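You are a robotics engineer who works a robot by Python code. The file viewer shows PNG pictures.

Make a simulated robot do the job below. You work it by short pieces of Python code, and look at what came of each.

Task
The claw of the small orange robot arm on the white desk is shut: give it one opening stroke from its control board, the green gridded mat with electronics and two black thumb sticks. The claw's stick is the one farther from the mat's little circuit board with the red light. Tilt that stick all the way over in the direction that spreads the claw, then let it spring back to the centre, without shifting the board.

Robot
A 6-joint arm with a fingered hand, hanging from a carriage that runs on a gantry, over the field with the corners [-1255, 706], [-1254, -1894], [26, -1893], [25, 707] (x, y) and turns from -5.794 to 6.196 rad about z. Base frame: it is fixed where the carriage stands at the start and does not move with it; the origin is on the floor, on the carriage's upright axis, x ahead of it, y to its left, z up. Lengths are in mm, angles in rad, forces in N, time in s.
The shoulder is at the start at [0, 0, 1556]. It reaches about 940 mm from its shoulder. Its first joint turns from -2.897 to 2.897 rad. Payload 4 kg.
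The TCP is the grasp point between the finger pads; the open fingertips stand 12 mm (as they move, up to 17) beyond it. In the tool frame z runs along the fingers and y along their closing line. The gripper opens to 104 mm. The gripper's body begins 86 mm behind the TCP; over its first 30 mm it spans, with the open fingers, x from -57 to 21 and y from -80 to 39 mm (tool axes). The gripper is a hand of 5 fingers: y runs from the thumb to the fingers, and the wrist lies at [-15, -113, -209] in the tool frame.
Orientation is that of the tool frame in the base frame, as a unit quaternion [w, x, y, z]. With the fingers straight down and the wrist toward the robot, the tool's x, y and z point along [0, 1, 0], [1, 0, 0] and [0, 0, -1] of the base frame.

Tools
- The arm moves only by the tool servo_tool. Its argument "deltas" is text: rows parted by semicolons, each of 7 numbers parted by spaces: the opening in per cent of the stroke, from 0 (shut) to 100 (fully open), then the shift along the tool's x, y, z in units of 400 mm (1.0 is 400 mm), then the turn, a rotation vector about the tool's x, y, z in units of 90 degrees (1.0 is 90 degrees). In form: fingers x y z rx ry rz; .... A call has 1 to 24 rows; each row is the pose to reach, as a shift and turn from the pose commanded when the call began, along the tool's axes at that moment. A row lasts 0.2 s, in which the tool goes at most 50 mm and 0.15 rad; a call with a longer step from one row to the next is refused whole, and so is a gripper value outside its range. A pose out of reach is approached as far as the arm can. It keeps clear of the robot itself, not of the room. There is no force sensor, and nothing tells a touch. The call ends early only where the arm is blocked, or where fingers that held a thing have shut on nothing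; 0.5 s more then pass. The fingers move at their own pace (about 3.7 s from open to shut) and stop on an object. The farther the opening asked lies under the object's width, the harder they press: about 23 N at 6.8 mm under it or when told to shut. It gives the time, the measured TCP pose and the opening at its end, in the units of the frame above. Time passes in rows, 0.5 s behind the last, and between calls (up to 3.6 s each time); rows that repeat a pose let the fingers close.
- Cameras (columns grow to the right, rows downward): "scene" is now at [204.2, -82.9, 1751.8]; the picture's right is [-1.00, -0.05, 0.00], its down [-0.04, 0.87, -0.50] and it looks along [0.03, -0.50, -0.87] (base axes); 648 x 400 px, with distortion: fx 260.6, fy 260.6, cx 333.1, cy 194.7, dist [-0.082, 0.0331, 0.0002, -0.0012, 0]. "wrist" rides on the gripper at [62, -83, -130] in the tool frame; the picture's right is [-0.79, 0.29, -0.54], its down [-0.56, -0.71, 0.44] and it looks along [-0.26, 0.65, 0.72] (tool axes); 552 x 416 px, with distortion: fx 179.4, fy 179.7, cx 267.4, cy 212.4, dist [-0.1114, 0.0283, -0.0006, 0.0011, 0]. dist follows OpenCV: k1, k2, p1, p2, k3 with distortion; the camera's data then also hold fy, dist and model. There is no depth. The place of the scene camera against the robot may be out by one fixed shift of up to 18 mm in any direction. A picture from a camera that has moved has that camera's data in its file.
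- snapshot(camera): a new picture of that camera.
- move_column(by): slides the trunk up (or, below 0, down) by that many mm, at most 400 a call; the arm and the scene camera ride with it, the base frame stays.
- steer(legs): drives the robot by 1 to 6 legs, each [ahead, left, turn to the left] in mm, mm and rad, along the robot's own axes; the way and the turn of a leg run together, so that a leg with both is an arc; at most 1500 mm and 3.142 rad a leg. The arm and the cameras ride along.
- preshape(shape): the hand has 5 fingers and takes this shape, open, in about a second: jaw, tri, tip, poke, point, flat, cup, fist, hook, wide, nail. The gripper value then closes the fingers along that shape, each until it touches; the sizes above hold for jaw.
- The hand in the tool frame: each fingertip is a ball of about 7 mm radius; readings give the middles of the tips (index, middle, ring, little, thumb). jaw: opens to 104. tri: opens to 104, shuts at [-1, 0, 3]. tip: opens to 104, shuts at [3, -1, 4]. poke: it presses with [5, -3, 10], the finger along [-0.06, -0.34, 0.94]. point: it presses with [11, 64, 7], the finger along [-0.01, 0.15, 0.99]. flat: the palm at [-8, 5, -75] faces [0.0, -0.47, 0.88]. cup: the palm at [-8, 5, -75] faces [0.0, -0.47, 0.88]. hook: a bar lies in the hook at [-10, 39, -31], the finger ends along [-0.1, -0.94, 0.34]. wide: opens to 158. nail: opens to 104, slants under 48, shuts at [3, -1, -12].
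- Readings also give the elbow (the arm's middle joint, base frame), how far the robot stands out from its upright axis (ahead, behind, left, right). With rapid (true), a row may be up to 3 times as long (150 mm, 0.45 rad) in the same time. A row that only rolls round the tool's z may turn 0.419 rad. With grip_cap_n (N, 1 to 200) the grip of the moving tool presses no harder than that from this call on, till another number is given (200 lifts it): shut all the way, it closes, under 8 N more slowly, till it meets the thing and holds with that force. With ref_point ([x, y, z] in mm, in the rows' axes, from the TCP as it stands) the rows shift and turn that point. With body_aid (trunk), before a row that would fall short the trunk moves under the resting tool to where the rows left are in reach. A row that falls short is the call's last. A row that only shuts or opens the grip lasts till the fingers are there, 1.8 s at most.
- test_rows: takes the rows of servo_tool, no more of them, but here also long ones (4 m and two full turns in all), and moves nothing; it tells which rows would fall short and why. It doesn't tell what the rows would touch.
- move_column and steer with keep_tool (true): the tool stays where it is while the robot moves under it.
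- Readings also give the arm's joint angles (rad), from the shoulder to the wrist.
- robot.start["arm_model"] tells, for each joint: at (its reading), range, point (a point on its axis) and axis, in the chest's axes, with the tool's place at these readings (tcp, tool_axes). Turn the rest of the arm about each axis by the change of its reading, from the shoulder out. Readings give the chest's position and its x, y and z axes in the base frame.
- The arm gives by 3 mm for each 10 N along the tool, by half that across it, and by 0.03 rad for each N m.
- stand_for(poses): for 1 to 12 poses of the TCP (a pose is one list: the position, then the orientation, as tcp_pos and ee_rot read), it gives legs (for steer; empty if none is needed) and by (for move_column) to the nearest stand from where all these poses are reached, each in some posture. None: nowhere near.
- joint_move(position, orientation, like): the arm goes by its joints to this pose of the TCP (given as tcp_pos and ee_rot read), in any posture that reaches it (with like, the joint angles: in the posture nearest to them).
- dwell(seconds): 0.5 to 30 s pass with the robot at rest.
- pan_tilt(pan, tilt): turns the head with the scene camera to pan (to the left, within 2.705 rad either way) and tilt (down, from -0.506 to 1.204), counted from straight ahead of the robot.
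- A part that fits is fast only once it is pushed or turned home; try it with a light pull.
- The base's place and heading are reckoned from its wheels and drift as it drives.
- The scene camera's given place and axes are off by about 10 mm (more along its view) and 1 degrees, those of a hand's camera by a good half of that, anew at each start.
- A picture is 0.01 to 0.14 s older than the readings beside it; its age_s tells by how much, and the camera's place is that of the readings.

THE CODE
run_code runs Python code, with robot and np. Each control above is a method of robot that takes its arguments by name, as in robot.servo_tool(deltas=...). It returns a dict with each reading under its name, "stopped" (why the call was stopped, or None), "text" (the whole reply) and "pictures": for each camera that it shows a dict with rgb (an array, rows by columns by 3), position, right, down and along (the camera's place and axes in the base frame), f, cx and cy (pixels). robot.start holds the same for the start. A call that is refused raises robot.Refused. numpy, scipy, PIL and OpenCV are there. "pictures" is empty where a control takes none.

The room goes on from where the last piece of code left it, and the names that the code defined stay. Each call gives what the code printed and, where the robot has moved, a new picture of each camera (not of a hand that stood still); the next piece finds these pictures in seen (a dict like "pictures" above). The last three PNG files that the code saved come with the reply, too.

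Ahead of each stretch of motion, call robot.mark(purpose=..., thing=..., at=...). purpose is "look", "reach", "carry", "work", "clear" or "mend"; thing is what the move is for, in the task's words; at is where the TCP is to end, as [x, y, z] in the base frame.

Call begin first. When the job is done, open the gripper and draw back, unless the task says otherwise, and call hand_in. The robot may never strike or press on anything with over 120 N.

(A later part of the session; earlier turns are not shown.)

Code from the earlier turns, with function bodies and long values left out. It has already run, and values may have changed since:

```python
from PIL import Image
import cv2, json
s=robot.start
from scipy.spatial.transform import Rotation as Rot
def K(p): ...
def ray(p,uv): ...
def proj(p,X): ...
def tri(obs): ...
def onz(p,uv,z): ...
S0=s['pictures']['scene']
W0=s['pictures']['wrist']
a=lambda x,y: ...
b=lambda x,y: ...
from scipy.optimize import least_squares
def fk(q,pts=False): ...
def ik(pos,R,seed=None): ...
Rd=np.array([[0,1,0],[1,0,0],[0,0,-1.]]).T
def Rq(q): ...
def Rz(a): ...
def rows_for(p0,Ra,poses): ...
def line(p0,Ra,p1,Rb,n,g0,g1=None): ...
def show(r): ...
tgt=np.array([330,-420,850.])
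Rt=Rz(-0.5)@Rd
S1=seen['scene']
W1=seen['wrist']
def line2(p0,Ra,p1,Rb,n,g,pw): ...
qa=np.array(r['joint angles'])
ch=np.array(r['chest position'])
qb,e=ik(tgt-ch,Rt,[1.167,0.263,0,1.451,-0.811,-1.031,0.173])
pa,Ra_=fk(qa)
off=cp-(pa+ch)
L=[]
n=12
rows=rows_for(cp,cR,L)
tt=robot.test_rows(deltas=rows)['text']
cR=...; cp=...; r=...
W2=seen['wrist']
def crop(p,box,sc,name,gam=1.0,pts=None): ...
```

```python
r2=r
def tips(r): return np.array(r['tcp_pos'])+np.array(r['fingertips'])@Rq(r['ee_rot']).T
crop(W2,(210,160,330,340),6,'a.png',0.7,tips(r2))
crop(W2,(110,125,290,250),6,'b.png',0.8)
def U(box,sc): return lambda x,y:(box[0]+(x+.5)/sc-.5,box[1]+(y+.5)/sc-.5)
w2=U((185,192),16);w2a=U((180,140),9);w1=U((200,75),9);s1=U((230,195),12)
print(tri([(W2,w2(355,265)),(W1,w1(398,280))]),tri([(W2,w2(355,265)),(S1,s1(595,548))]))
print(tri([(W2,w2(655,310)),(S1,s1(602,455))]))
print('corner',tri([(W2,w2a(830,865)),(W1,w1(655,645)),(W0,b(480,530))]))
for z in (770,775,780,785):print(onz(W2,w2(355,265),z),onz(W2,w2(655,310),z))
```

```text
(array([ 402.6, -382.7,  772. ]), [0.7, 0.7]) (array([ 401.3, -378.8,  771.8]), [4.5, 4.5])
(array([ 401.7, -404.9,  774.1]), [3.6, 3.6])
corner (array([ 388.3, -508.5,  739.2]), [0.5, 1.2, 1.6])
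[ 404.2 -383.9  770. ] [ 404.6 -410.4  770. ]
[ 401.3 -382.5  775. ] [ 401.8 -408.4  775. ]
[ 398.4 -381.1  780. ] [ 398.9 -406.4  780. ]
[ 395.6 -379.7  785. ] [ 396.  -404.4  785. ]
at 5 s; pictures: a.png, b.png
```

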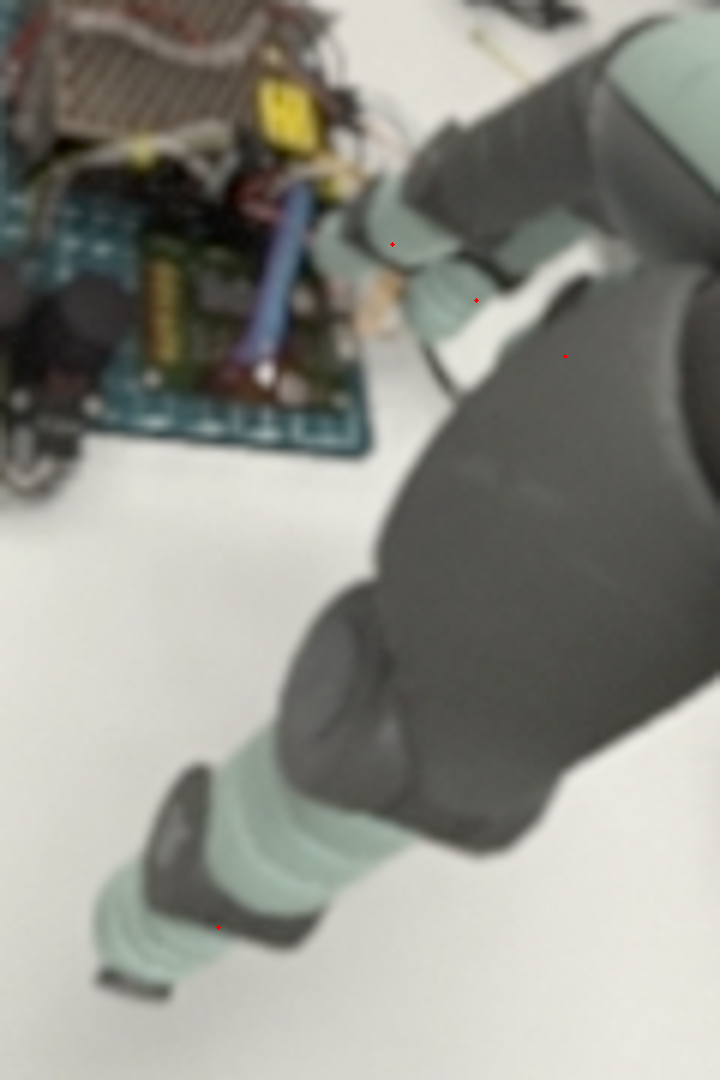

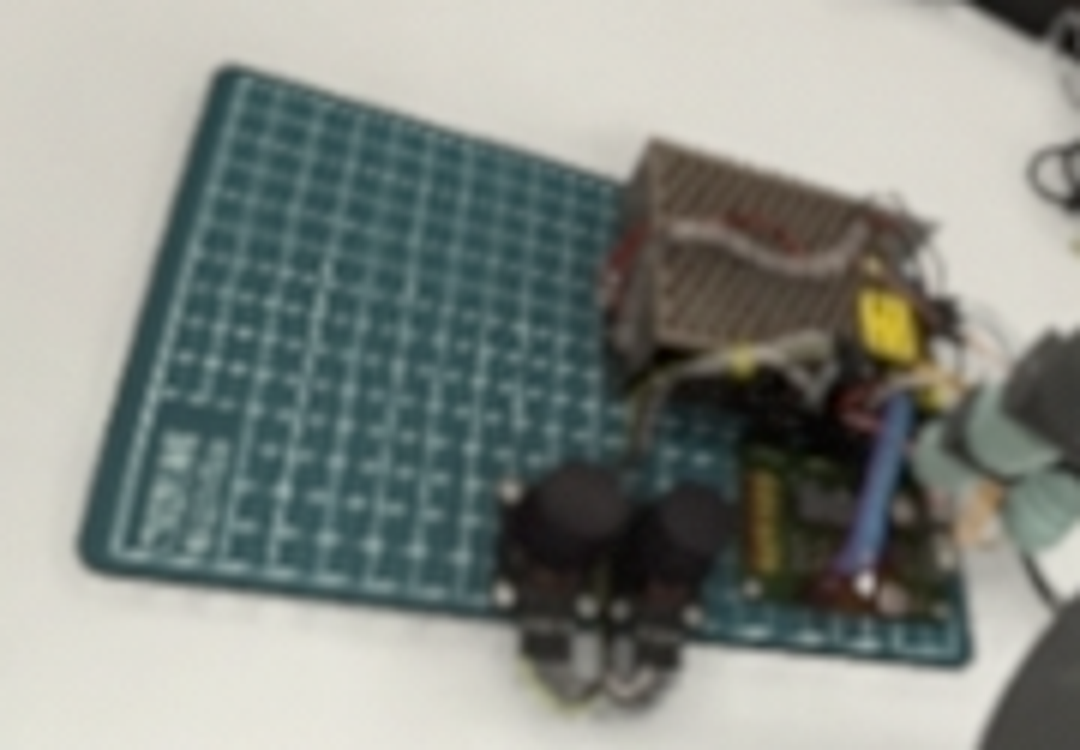

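```python
crop(W0,(50,0,380,260),4,'a.png',0.8);crop(W1,(20,0,380,260),4,'b.png',0.8);crop(W2,(100,0,440,330),4,'c.png',0.8)
```

```text
at 5 s; pictures: a.png, b.png, c.png
```

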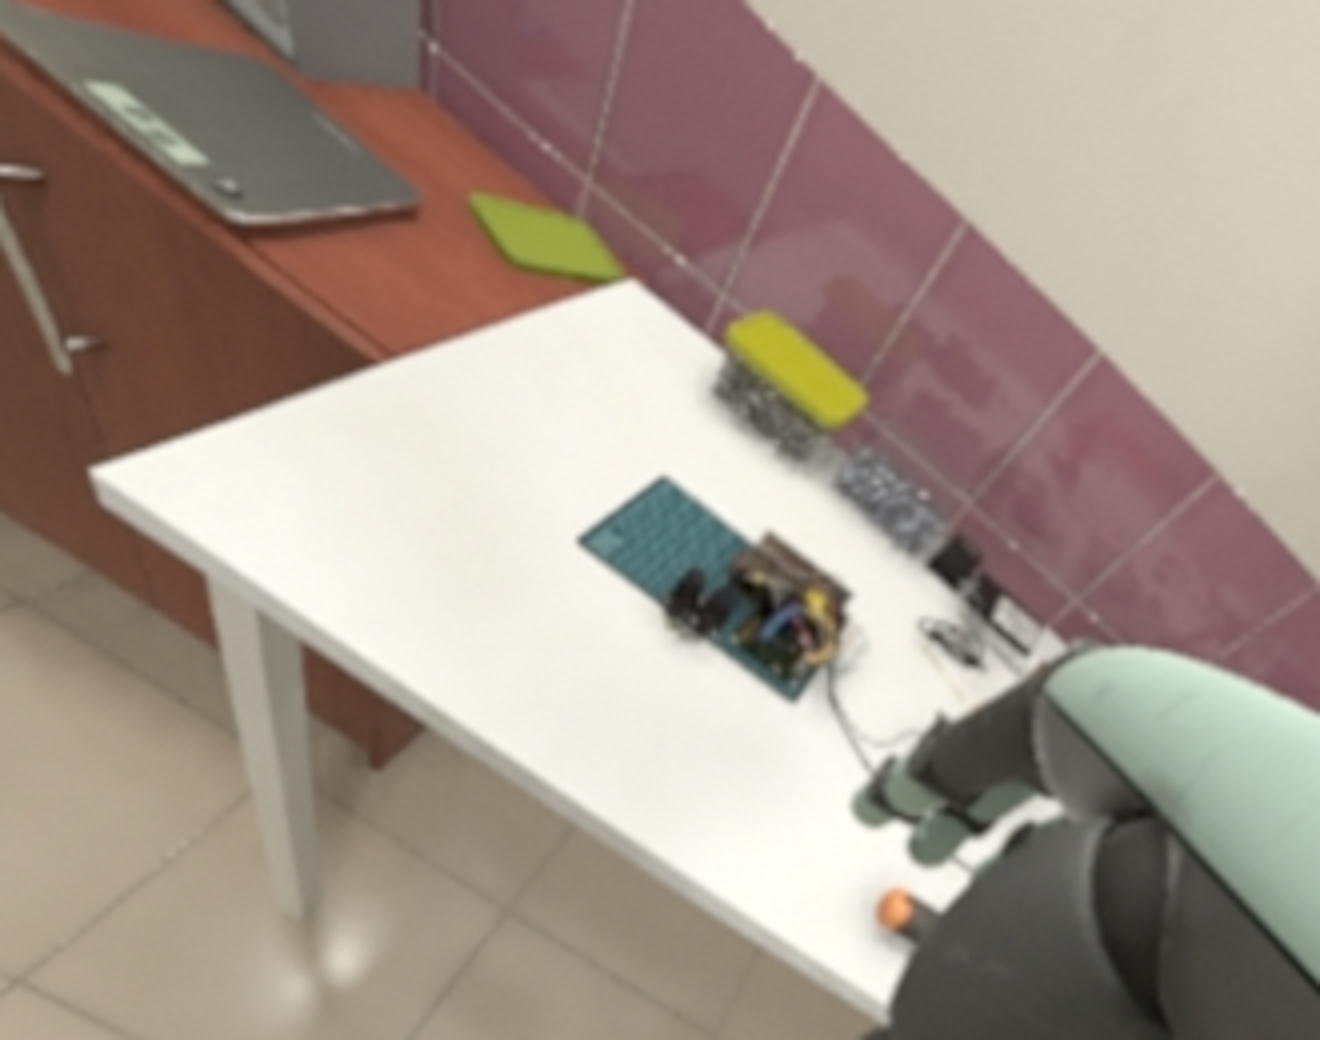

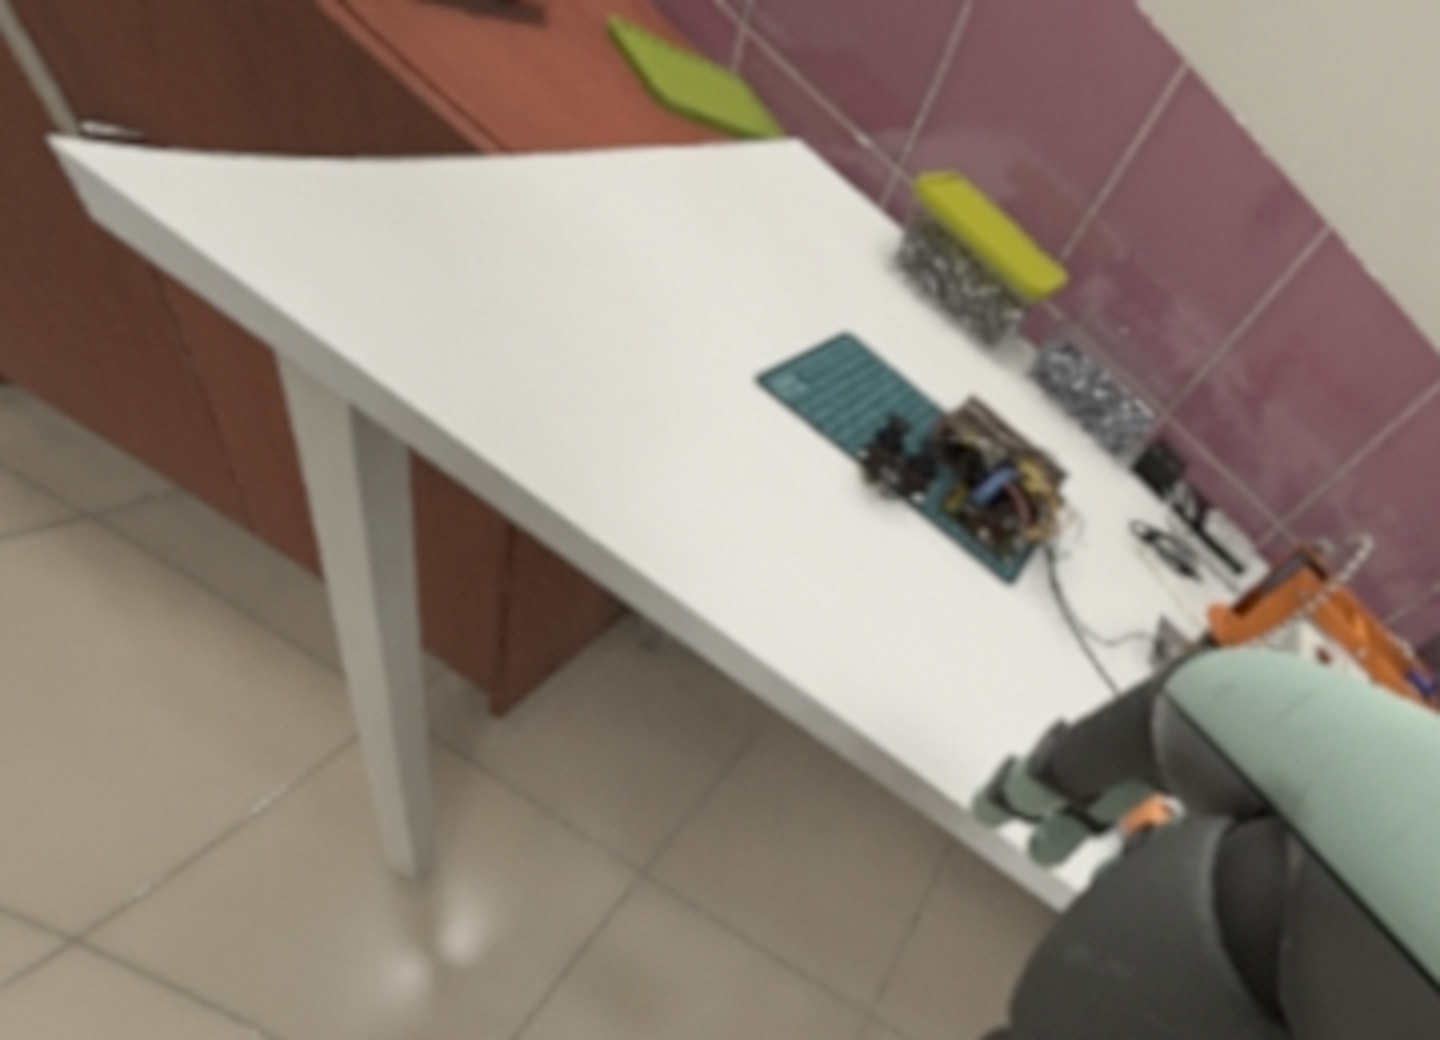

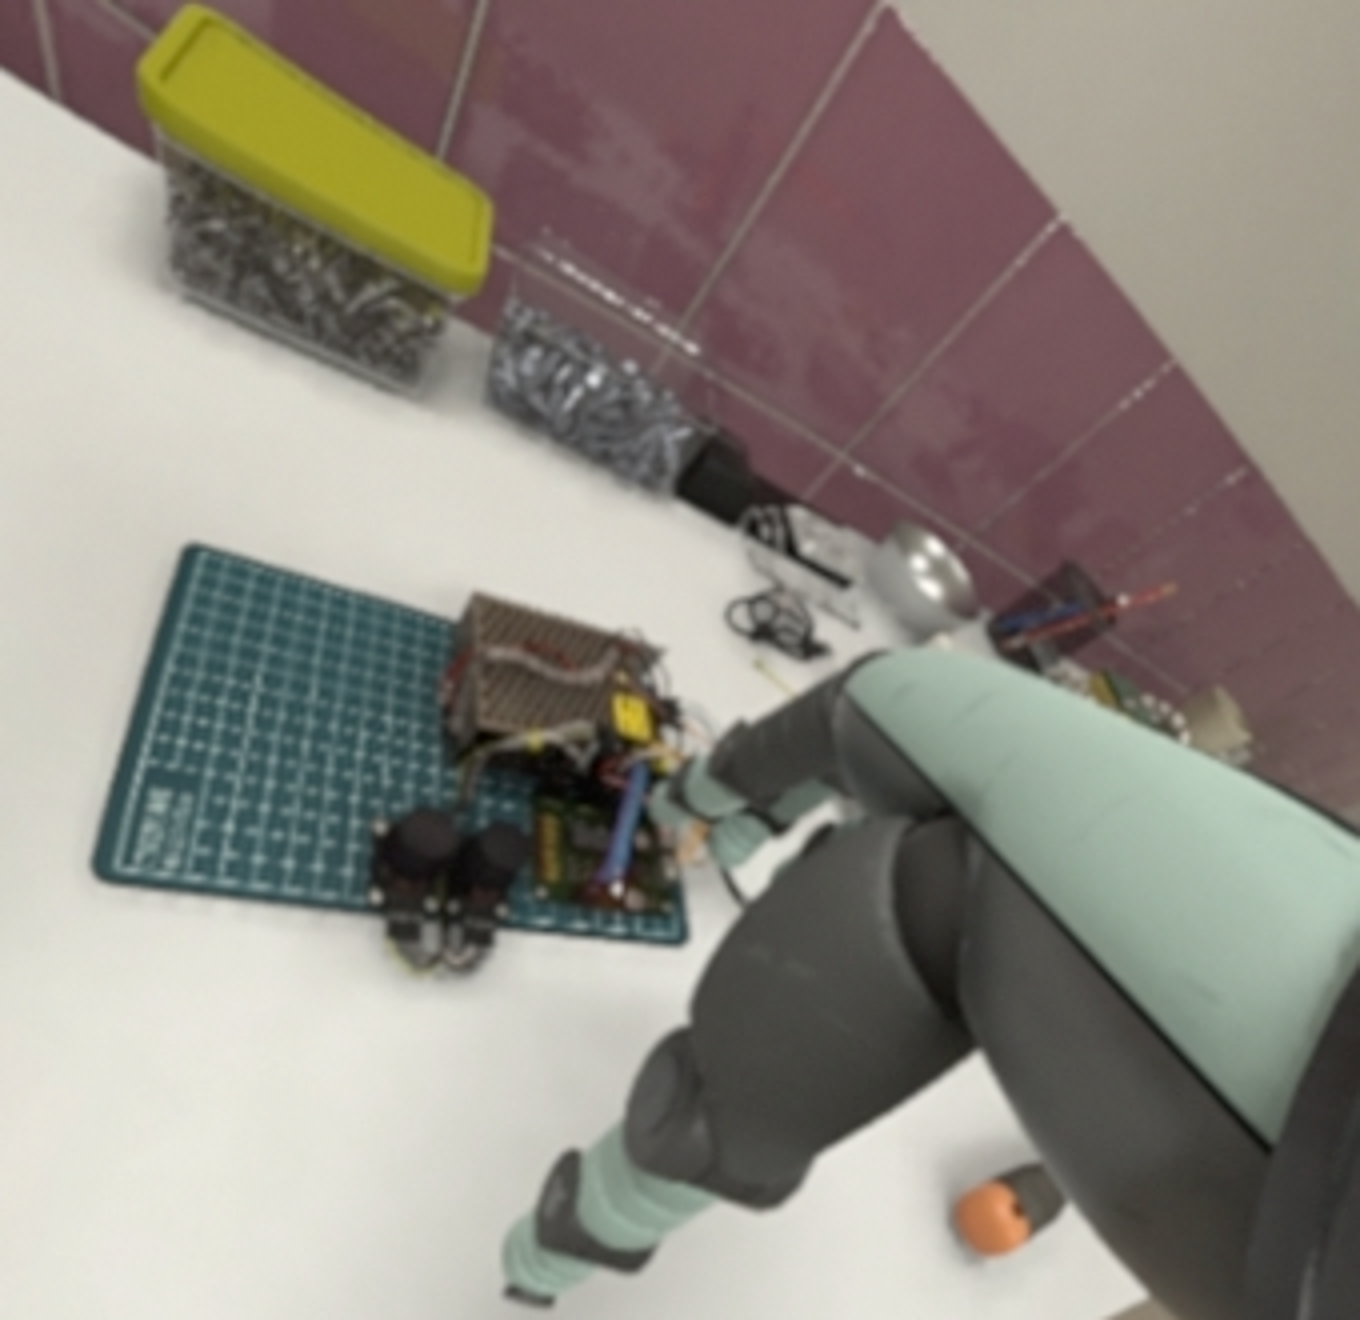

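```python
crop(S0,(70,110,370,360),4,'a.png',0.8);crop(S1,(40,100,370,360),4,'b.png',0.8);crop(S1,(370,140,470,210),10,'c.png',0.8,tips({'tcp_pos':[3.2,-535.1,884.2],'ee_rot':s['ee_rot'],'fingertips':s['fingertips']}))
```

```text
at 5 s; pictures: a.png, b.png, c.png
```

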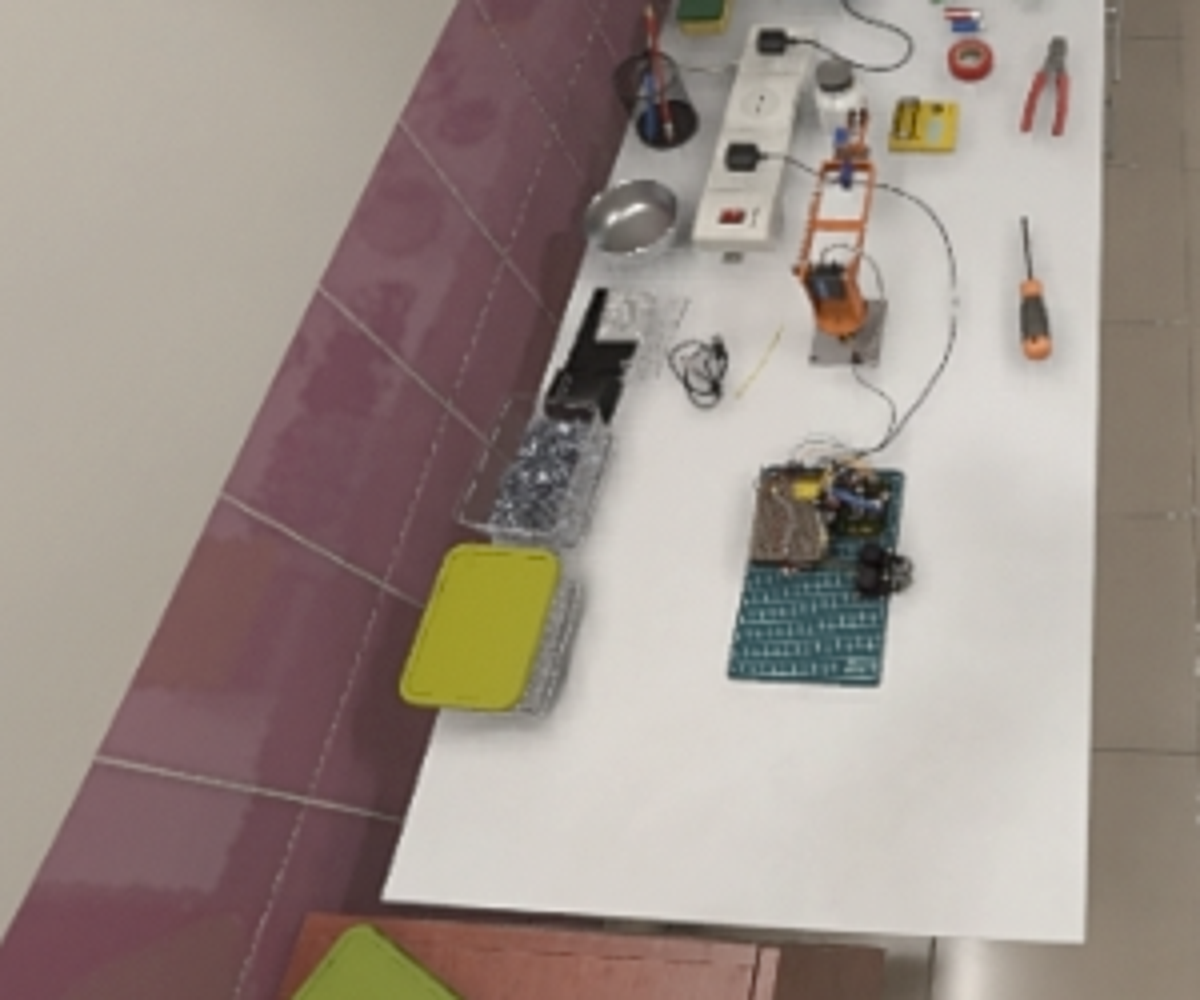

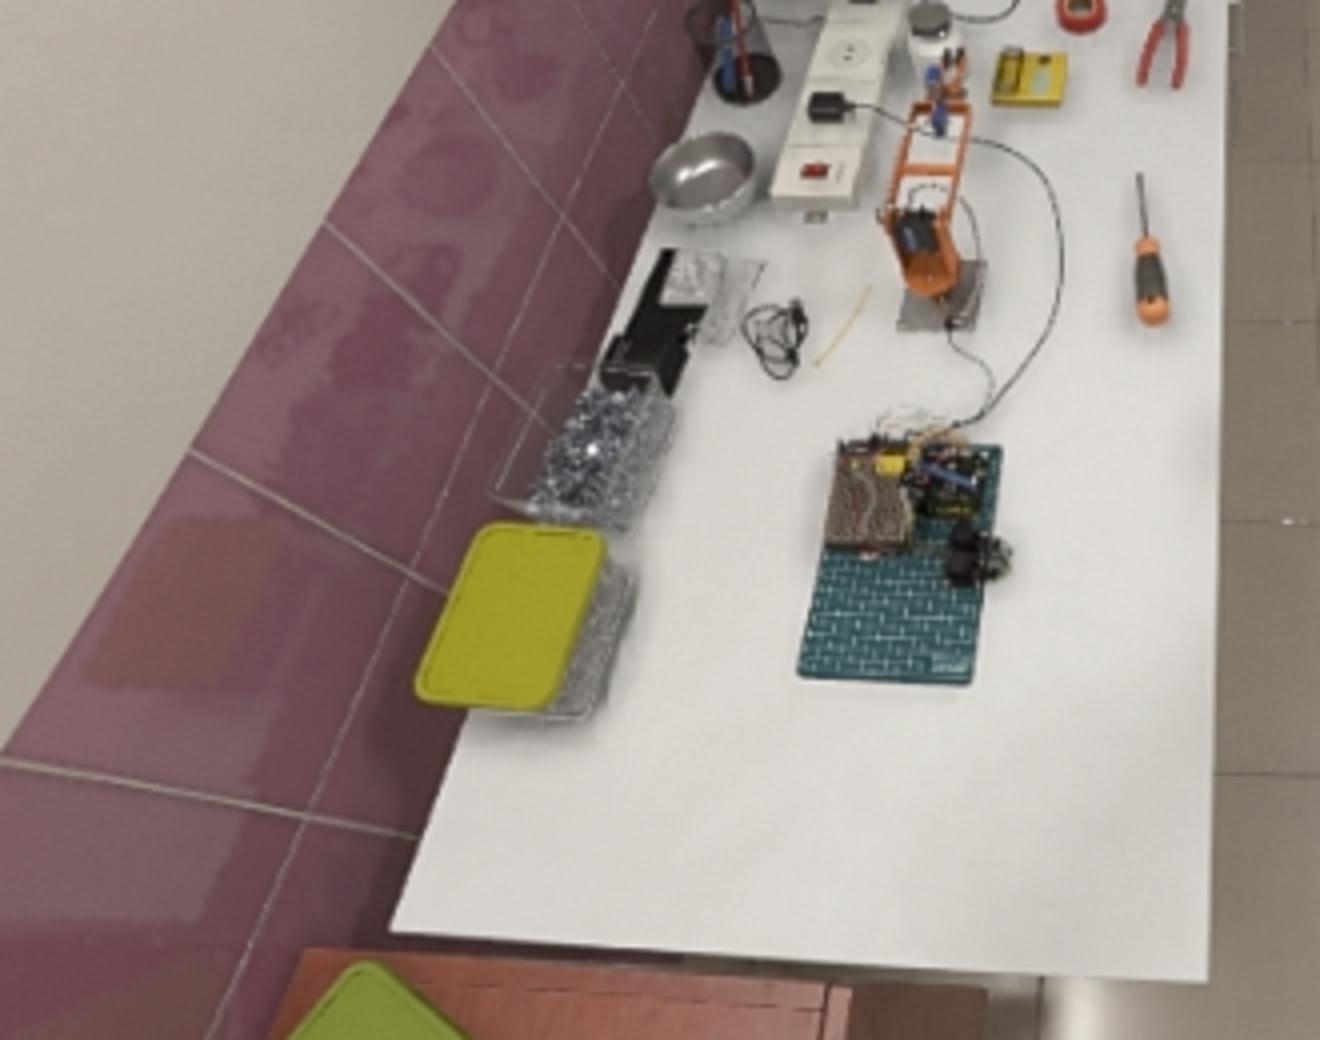

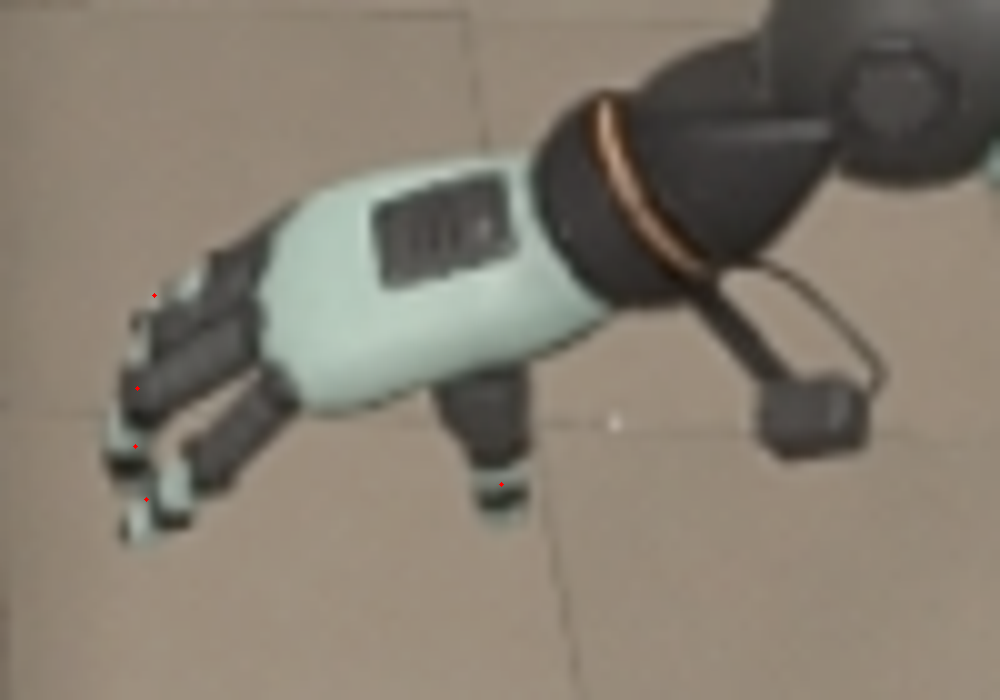

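```python
pics={'W0':W0,'W1':W1,'W2':W2,'S0':S0,'S1':S1}
uu={'W0':U((50,0),4),'W1':U((20,0),4),'W2':U((100,0),4),'S0':U((70,110),4),'S1':U((40,100),4)}
raw={
'dA':{'W0':(88,470),'W1':(47,135),'S0':(1084,942),'S1':(1207,981)},
'dB':{'W0':(634,279),'W1':(801,140),'S0':(382,899),'S1':(390,931)},
'mA':{'W0':(576,541),'W1':(753,379),'W2':(88,881),'S0':(880,686),'S1':(972,686)},
'mB':{'W0':(665,474),'W1':(848,330),'W2':(186,540),'S0':(726,680),'S1':(795,679)},
'mC':{'W0':(795,703),'W1':(1012,587),'W2':(690,946),'S0':(905,470),'S1':(1004,445)},
'blk':{'W0':(769,532),'W1':(972,395),'W2':(475,591),'S1':(825,541),'S0':(751,558)},
't1':{'W0':(820,76),'S0':(96,759)},
't2':{'W0':(967,220),'W1':(1188,63),'S0':(222,493),'S1':(190,450)},
't3':{'W0':(1101,352),'W1':(1331,228),'W2':(887,2),'S0':(320,287),'S1':(326,220)},
't4':{'W0':(1218,472),'W2':(1065,214),'S0':(400,121),'S1':(431,45)},
'x1':{'W0':(724,295),'W1':(899,170),'S0':(309,801),'S1':(307,818)},
'x2':{'S0':(386,585),'S1':(411,573)},
'x3':{'W0':(966,505),'W1':(1166,416),'W2':(674,348),'S0':(451,404),'S1':(494,376)},
'x4':{'W0':(1076,603),'W1':(1279,526),'W2':(842,458),'S0':(506,259),'S1':(563,215)},
'x0':{'W0':(590,183),'W1':(745,27)},
'f1':{'W0':(506,911),'W1':(644,873)},
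'f2':{'W0':(16,983),'W1':(72,941)},
'yel':{'W2':(631,716),'S1':(891,464),'S0':(808,488)},
'tie':{'W2':(760,665),'S1':(818,362),'S0':(738,396)},
}
obs={n:{k:uu[k](*v) for k,v in d.items()} for n,d in raw.items()}
obs['cap']={'W2':w2(355,265),'W1':w1(398,280),'S1':s1(595,548)}
obs['cap2']={'W2':w2(655,310),'S1':s1(602,455)}
wa=U((210,160),6);sc_=U((370,140),10)
T2=tips(r2);T1=tips({'tcp_pos':[3.2,-535.1,884.2],'ee_rot':s['ee_rot'],'fingertips':s['fingertips']})
known=[('W2',T2[0],wa(348,250)),('W2',T2[1],wa(438,305)),('W2',T2[4],wa(145,928)),('S1',T1[0],sc_(142,525)),('S1',T1[4],sc_(502,505))]
def corr(p,c):
    B=np.stack([p['right'],p['down'],p['along']],1);B2=B@Rot.from_rotvec(c[3:]).as_matrix()
    q=dict(p);q['position']=np.array(p['position'])+B@c[:3];q['right'],q['down'],q['along']=B2.T;return q
def BA(wk=1.0,verbose=True):
    names=list(obs);X0=np.array([tri([(pics[k],v) for k,v in obs[n].items()])[0] for n in names])
    ks=list(pics)
    def cams(x): return {k:corr(corr(pics[k],x[12+6*i:18+6*i]),x[:6] if k[0]=='W' else x[6:12]) for i,k in enumerate(ks)}
    n0=12+6*len(ks)
    def f(x):
        C=cams(x);X=x[n0:].reshape(-1,3);res=[]
        for k in ks:
            ii=[i for i,n in enumerate(names) if k in obs[n]]
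            if ii: res.append(((proj(C[k],X[ii])-np.array([obs[names[i]][k] for i in ii]))/0.4).ravel())
        for k,T,uv in known: res.append((proj(C[k],T)[0]-uv)*wk)
        res+= [x[:3]/7,x[3:6]/0.012,x[6:9]/14,x[9:12]/0.02,(x[12:n0].reshape(-1,6)/[.4,.4,.4,.002,.002,.002]).ravel()]
        g=dict(zip(names,X))
        res.append(np.array([g['dA'][2]-g['dB'][2],g['mA'][2]-g['mB'][2],g['mA'][2]-g['mC'][2],g['mA'][2]-g['dA'][2]-1,g['f1'][2]/3,g['f2'][2]/3]))
        return np.concatenate(res)
    o=least_squares(f,np.r_[np.zeros(n0),X0.ravel()],x_scale='jac',loss='soft_l1')
    g=dict(zip(names,o.x[n0:].reshape(-1,3)));C=cams(o.x)
    if verbose:
        print('wrist',o.x[:6],'scene',o.x[6:12],'rms',np.sqrt(np.mean(o.fun**2)))
        print({n:g[n].round(1).tolist() for n in names if n[0] not in 'txf'})
        print([(proj(C[k],T)[0]-uv).round(1).tolist() for k,T,uv in known])
    return o.x[:6],o.x[6:12],g,C
BA(0.0);cw,cs,G,C=BA(1.0)
```

```text
wrist [ 1.377 -0.36   0.705 -0.009 -0.004 -0.005] scene [ 4.213  2.52   3.426  0.008 -0.004  0.019] rms 0.47752682803472474
{'dA': [186.2, -79.0, 733.9], 'dB': [812.4, -81.2, 734.0], 'mA': [385.8, -288.9, 735.0], 'mB': [535.8, -288.7, 734.9], 'mC': [385.7, -511.5, 735.2], 'blk': [523.8, -400.5, 765.2], 'yel': [476.4, -471.4, 769.8], 'cap': [403.3, -384.7, 767.0], 'cap2': [408.1, -415.0, 759.1]}
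[[7.2, -2.4], [6.2, -2.1], [10.6, -1.5], [0.5, -2.3], [0.1, -2.5]]
wrist [ 9.223 -2.704 -1.249 -0.009 -0.005 -0.006] scene [ 3.182 -3.353  3.001  0.01  -0.004  0.017] rms 0.49643353012323566
{'dA': [186.9, -85.4, 741.6], 'dB': [809.6, -87.2, 741.7], 'mA': [385.4, -294.1, 742.9], 'mB': [534.7, -293.8, 742.7], 'mC': [385.6, -515.6, 743.2], 'blk': [522.9, -405.0, 772.9], 'yel': [475.8, -475.6, 777.5], 'cap': [402.9, -389.4, 774.8], 'cap2': [407.9, -419.7, 766.7]}
[[0.2, -0.1], [-0.7, -0.0], [0.4, -0.1], [0.7, -0.0], [0.3, -0.2]]
at 5 s; pictures: none, as the robot has not moved
```

```python
def rect(p,c,z,half,sc,name=None,gam=0.6):
    n=int(2*half*sc);g=(np.arange(n)+.5)/sc-half
    Y,X=np.meshgrid(c[1]-g,c[0]-g)   # up=+x, left=+y
    uv=proj(p,np.stack([X.ravel(),Y.ravel(),np.full(n*n,z)],1)).reshape(n,n,2).astype(np.float32)
    im=cv2.remap((255*(p['rgb']/255.)**gam).astype(np.uint8),uv[...,0],uv[...,1],cv2.INTER_CUBIC)
    if name: Image.fromarray(im).save(name)
    return im
rect(C['W2'],(403,-400),775,40,10,'a.png')
robot.mark(purpose='reach',thing="the claw's thumb stick",at=[403,-392,806])
r=robot.preshape(shape='tip');show(r)
```

```text
{'time_s': 6.2, 'stopped': None, 'tcp_pos': [328.5, -419.7, 850.3], 'ee_rot': [0.0, 0.86, 0.511, 0.002], 'grip_width': 99.2, 'shape': 'tip', 'fingertips': [[10.8, 57.4, 2.7], [-9.3, -2.7, -41.7], [-25.3, -8.3, -50.5], [-41.9, -11.2, -55.8], [-0.2, -59.1, 1.8]], 'joint angles': [1.171, 0.264, 0.0, 1.454, -0.822, -1.03, 0.18], 'chest position': [0.2, -0.5, 1406.6]}
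at 6 s; pictures: scene, wrist, a.png
```

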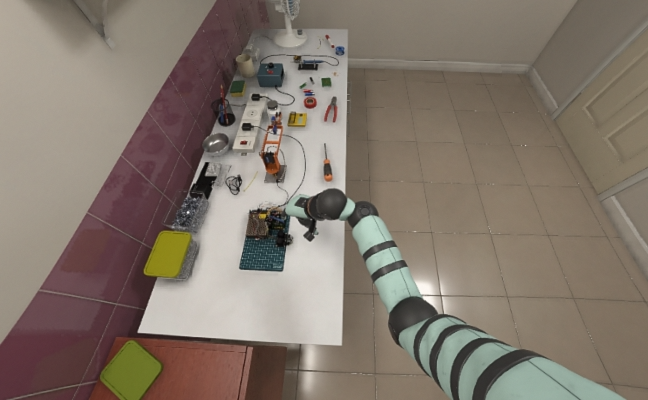

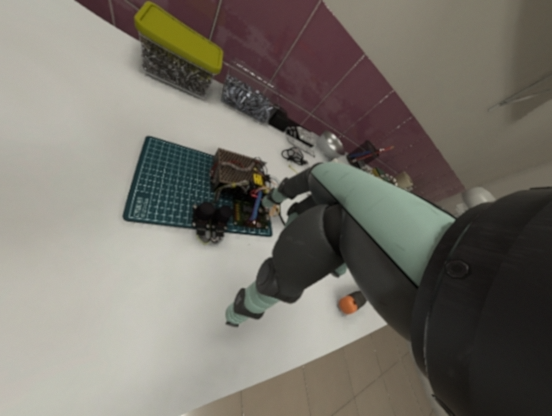

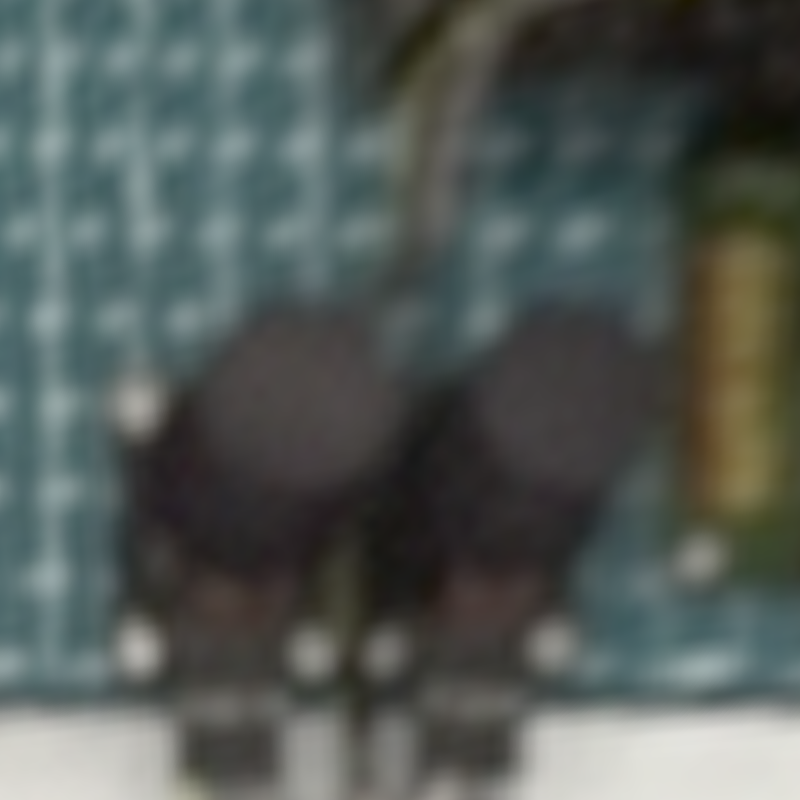

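```python
def go(p,R,n,g0,g1=None,hold=0):
    global cp,cR
    L=line(cp,cR,np.array(p,float),R,n,g0,g1);L+=[L[-1]]*hold
    r=robot.servo_tool(deltas=rows_for(cp,cR,L));cp,cR=np.array(p,float),R.copy();show(r);print('tips',tips(r)[[0,4]].round(1).tolist());return r
Rw=Rz(-0.177)@Rd
robot.mark(purpose='reach',thing="the claw's thumb stick",at=[403,-393.6,802])
r3=go([403,-393.6,802],Rw,13,100,30)
```

```text
{'time_s': 9.3, 'stopped': None, 'tcp_pos': [403.0, -393.5, 802.0], 'ee_rot': [-0.003, 0.767, 0.642, 0.0], 'grip_width': 32.8, 'shape': 'tip', 'fingertips': [[7.6, 20.0, 4.0], [-9.5, -4.4, -46.6], [-26.0, -7.2, -55.1], [-42.0, -9.6, -61.9], [1.1, -24.1, 3.0]], 'joint angles': [1.047, 0.412, 0.0, 1.065, -0.789, -0.864, -0.108], 'chest position': [0.2, -0.5, 1406.6]}
tips [[424.0, -389.5, 797.9], [379.5, -388.2, 799.1]]
at 9 s; pictures: scene, wrist
```

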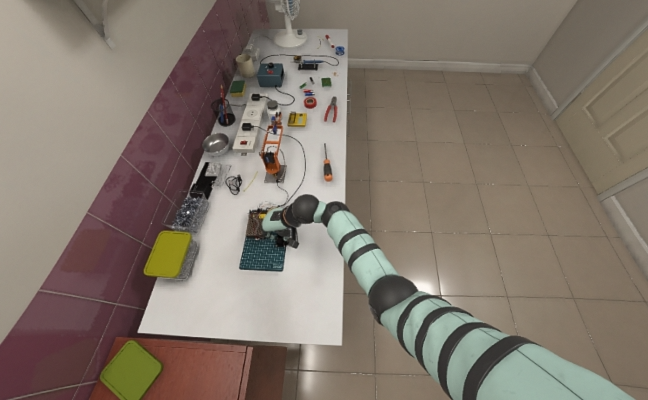

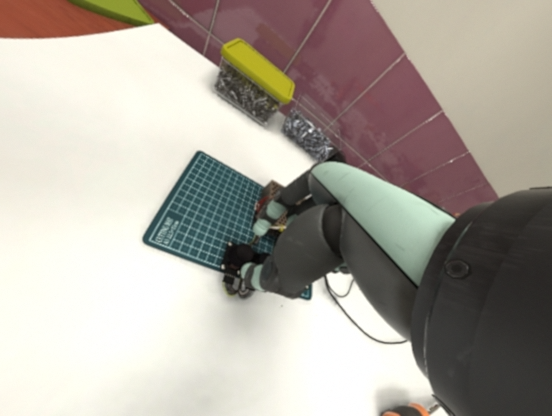

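```python
S3=seen['scene'];W3=seen['wrist']
def circ(c,rad,n=24): 
    a=np.linspace(0,2*np.pi,n,endpoint=False);return np.array(c)+rad*np.stack([np.cos(a),np.sin(a),0*a],1)
crop(corr(W3,cw),(212,205,292,305),11,'a.png',0.5,np.r_[tips(r3)[[0,4]],circ([403,-390,775],10)])
crop(W3,(120,0,500,320),4,'b.png',0.8)
crop(W3,(212,205,292,305),11,'c.png',0.5)
```

```text
at 9 s; pictures: a.png, b.png, c.png
```

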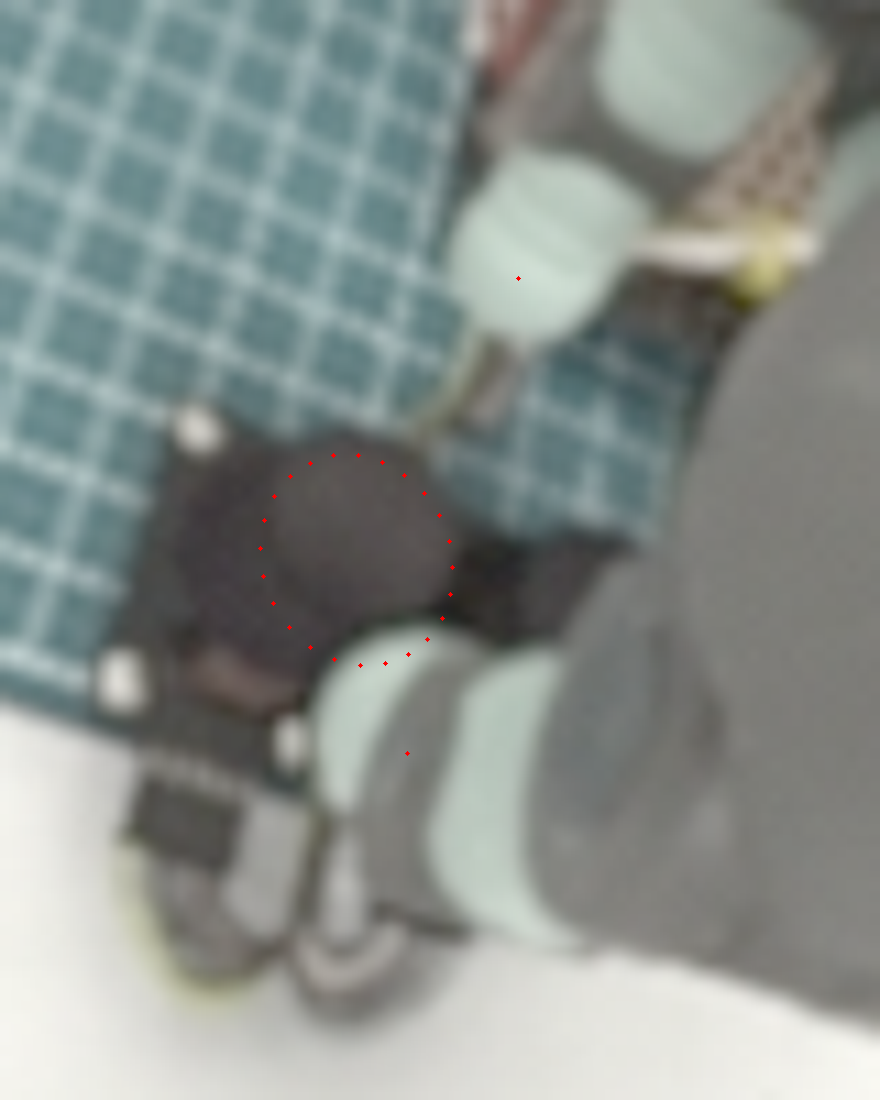

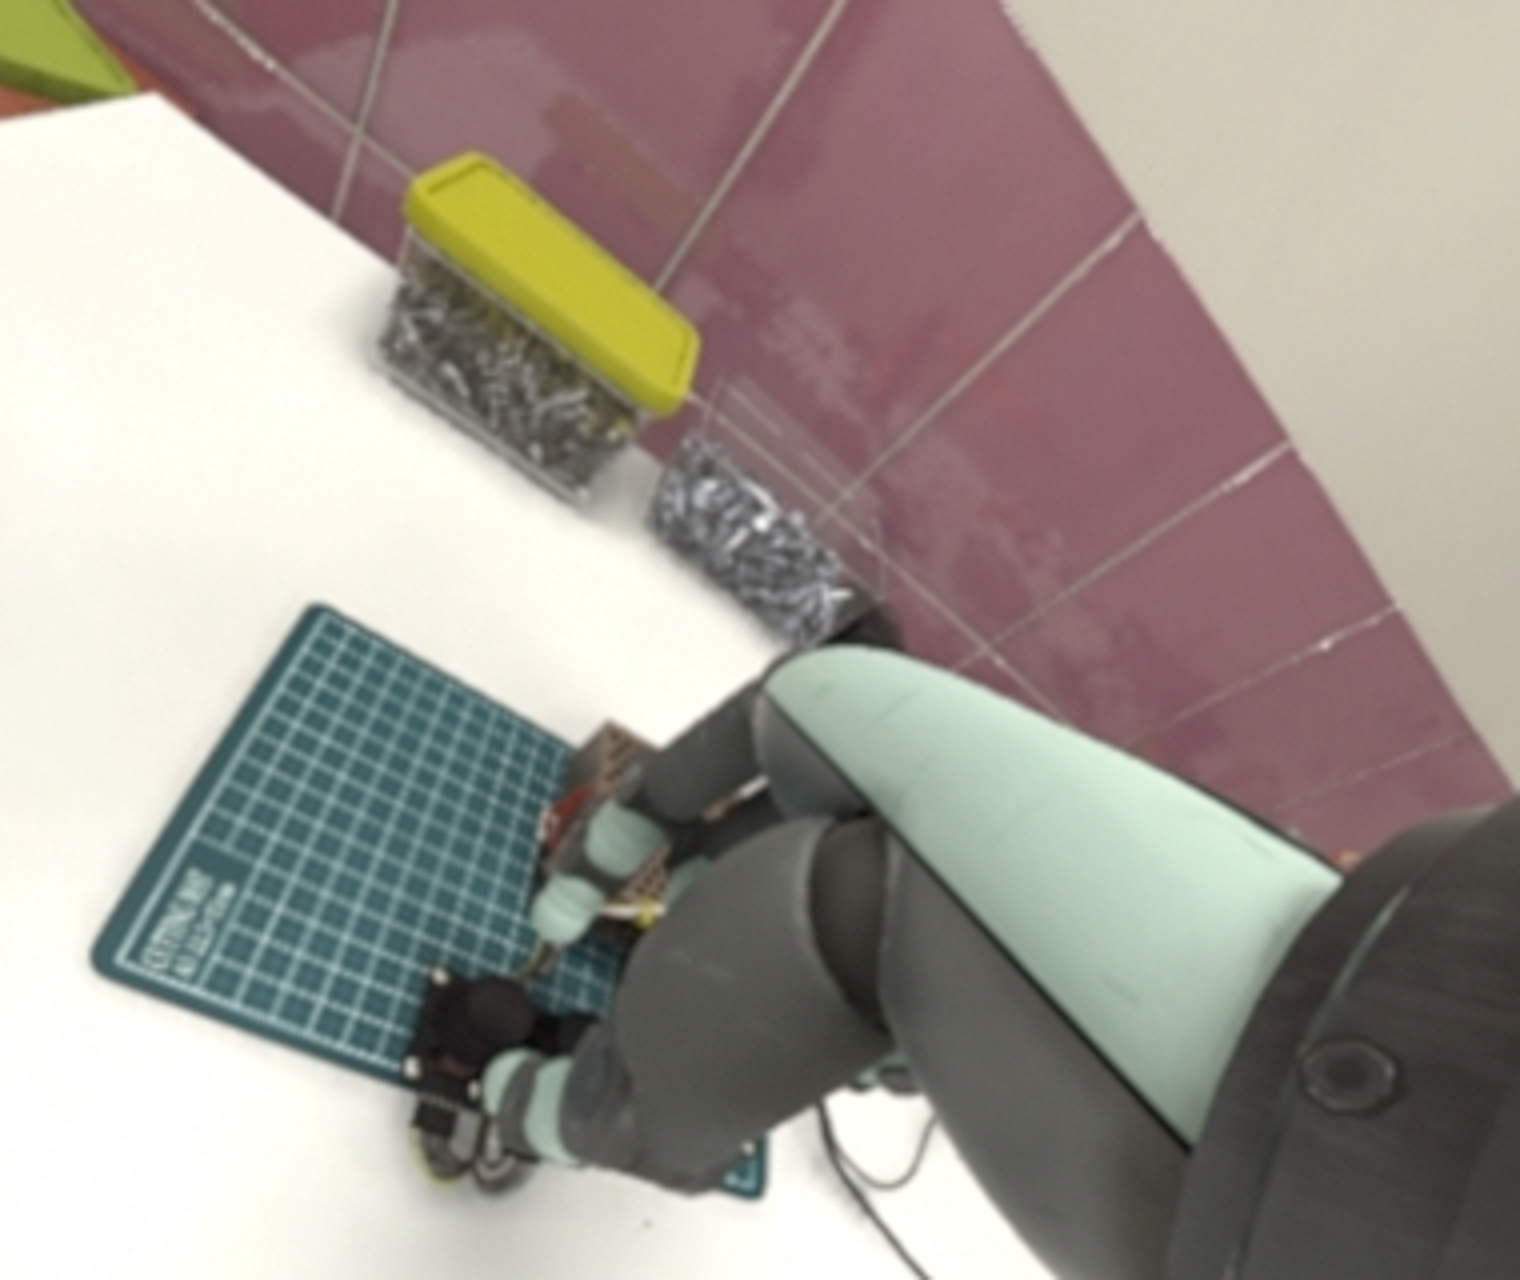

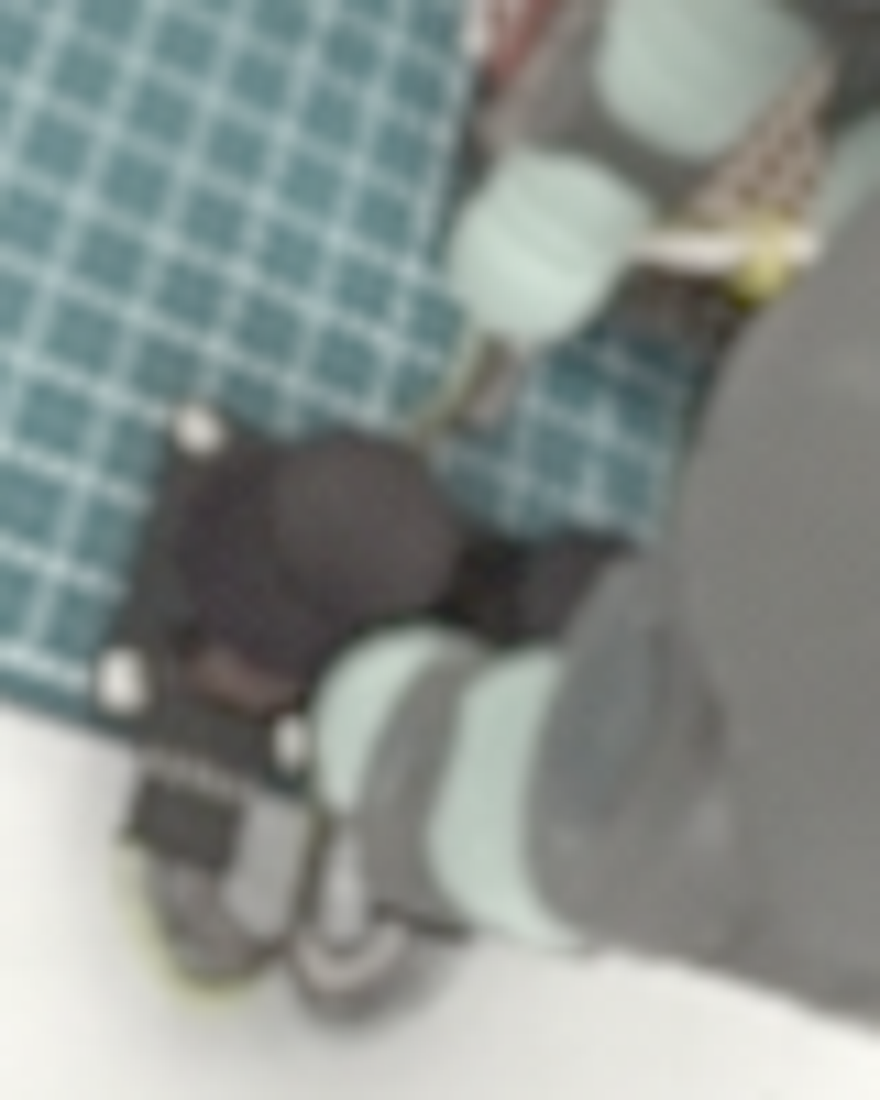

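```python
pics['W3']=W3;u3=U((120,0),4);w3=U((212,205),11)
for n,v in {'dB':(156,92),'mA':(83,966),'mB':(314,597),'blk':(610,719),'x1':(360,130),'x3':(826,512),'x4':(987,648),'t3':(1140,211),'t4':(1291,444)}.items(): obs[n]['W3']=u3(*v)
obs['mC']['W3']=u3(764,1202)
obs['cap']['W3']=w3(364,530)
obs['s1']={'W2':w2(160,238),'W3':w3(198,430)}
obs['s2']={'W2':w2(146,515),'W3':w3(122,680),'W1':w1(320,345)}
obs['s3']={'W2':w2(365,546),'W3':w3(293,740)}
obs['band']={'W2':w2a(485,405),'W3':w3(765,255)}
T3=tips(r3)
known+=[('W3',T3[0],w3(522,272)),('W3',T3[4],w3(402,738))]
BA(0.0);cw,cs,G,C=BA(1.0)
print(tri([(C['W2'],obs['cap']['W2']),(C['W3'],obs['cap']['W3'])]))
ims=[np.vstack([rect(C[k],(403,-390),z,22,7,gam=0.45) for k in ('W1','W2','W3','S1')]) for z in (765,772,775,778)]
im=np.hstack(ims).copy()
for i in range(4):
    for j in range(4): cv2.circle(im,(154+308*i,154+308*j),70,(255,0,0),1)
Image.fromarray(im).save('a.png')
```

```text
wrist [-1.46  -2.032  0.405 -0.008 -0.003 -0.002] scene [ 2.69   3.092 -0.497  0.007 -0.005  0.02 ] rms 0.5849503020219771
{'dA': [188.5, -75.0, 733.5], 'dB': [817.3, -78.0, 733.7], 'mA': [388.5, -286.0, 734.6], 'mB': [539.0, -286.1, 734.5], 'mC': [387.5, -508.9, 734.8], 'blk': [526.9, -397.9, 765.5], 'yel': [479.3, -469.5, 768.7], 'cap': [404.9, -382.1, 767.4], 'cap2': [410.8, -412.7, 757.9], 's1': [420.2, -371.7, 739.9], 's2': [392.2, -371.7, 739.9], 's3': [392.8, -391.9, 737.6], 'band': [454.0, -422.5, 768.1]}
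[[9.5, -0.6], [8.4, -0.5], [14.6, 0.9], [0.7, -3.0], [0.2, -3.2], [10.1, -0.0], [12.8, 1.3]]
wrist [ 8.767 -2.631 -3.021 -0.009 -0.003 -0.003] scene [ 2.565 -4.425 -2.219  0.009 -0.004  0.019] rms 0.6530553809109048
{'dA': [188.2, -83.2, 741.9], 'dB': [814.3, -85.9, 742.0], 'mA': [387.5, -293.2, 743.3], 'mB': [537.4, -293.3, 743.2], 'mC': [386.6, -515.7, 743.6], 'blk': [525.5, -404.8, 774.1], 'yel': [478.2, -476.5, 777.1], 'cap': [403.9, -389.1, 775.9], 'cap2': [410.1, -420.2, 765.3], 's1': [420.1, -379.3, 746.2], 's2': [391.1, -378.8, 748.5], 's3': [392.5, -399.6, 744.1], 'band': [453.7, -430.0, 775.6]}
[[0.0, 0.9], [-0.9, 0.8], [1.0, 0.2], [0.5, 0.1], [-0.1, -0.1], [-0.0, -0.5], [1.2, -0.3]]
(array([ 404. , -389.4,  775.5]), [0.1, 0.1])
at 9 s; pictures: a.png
```

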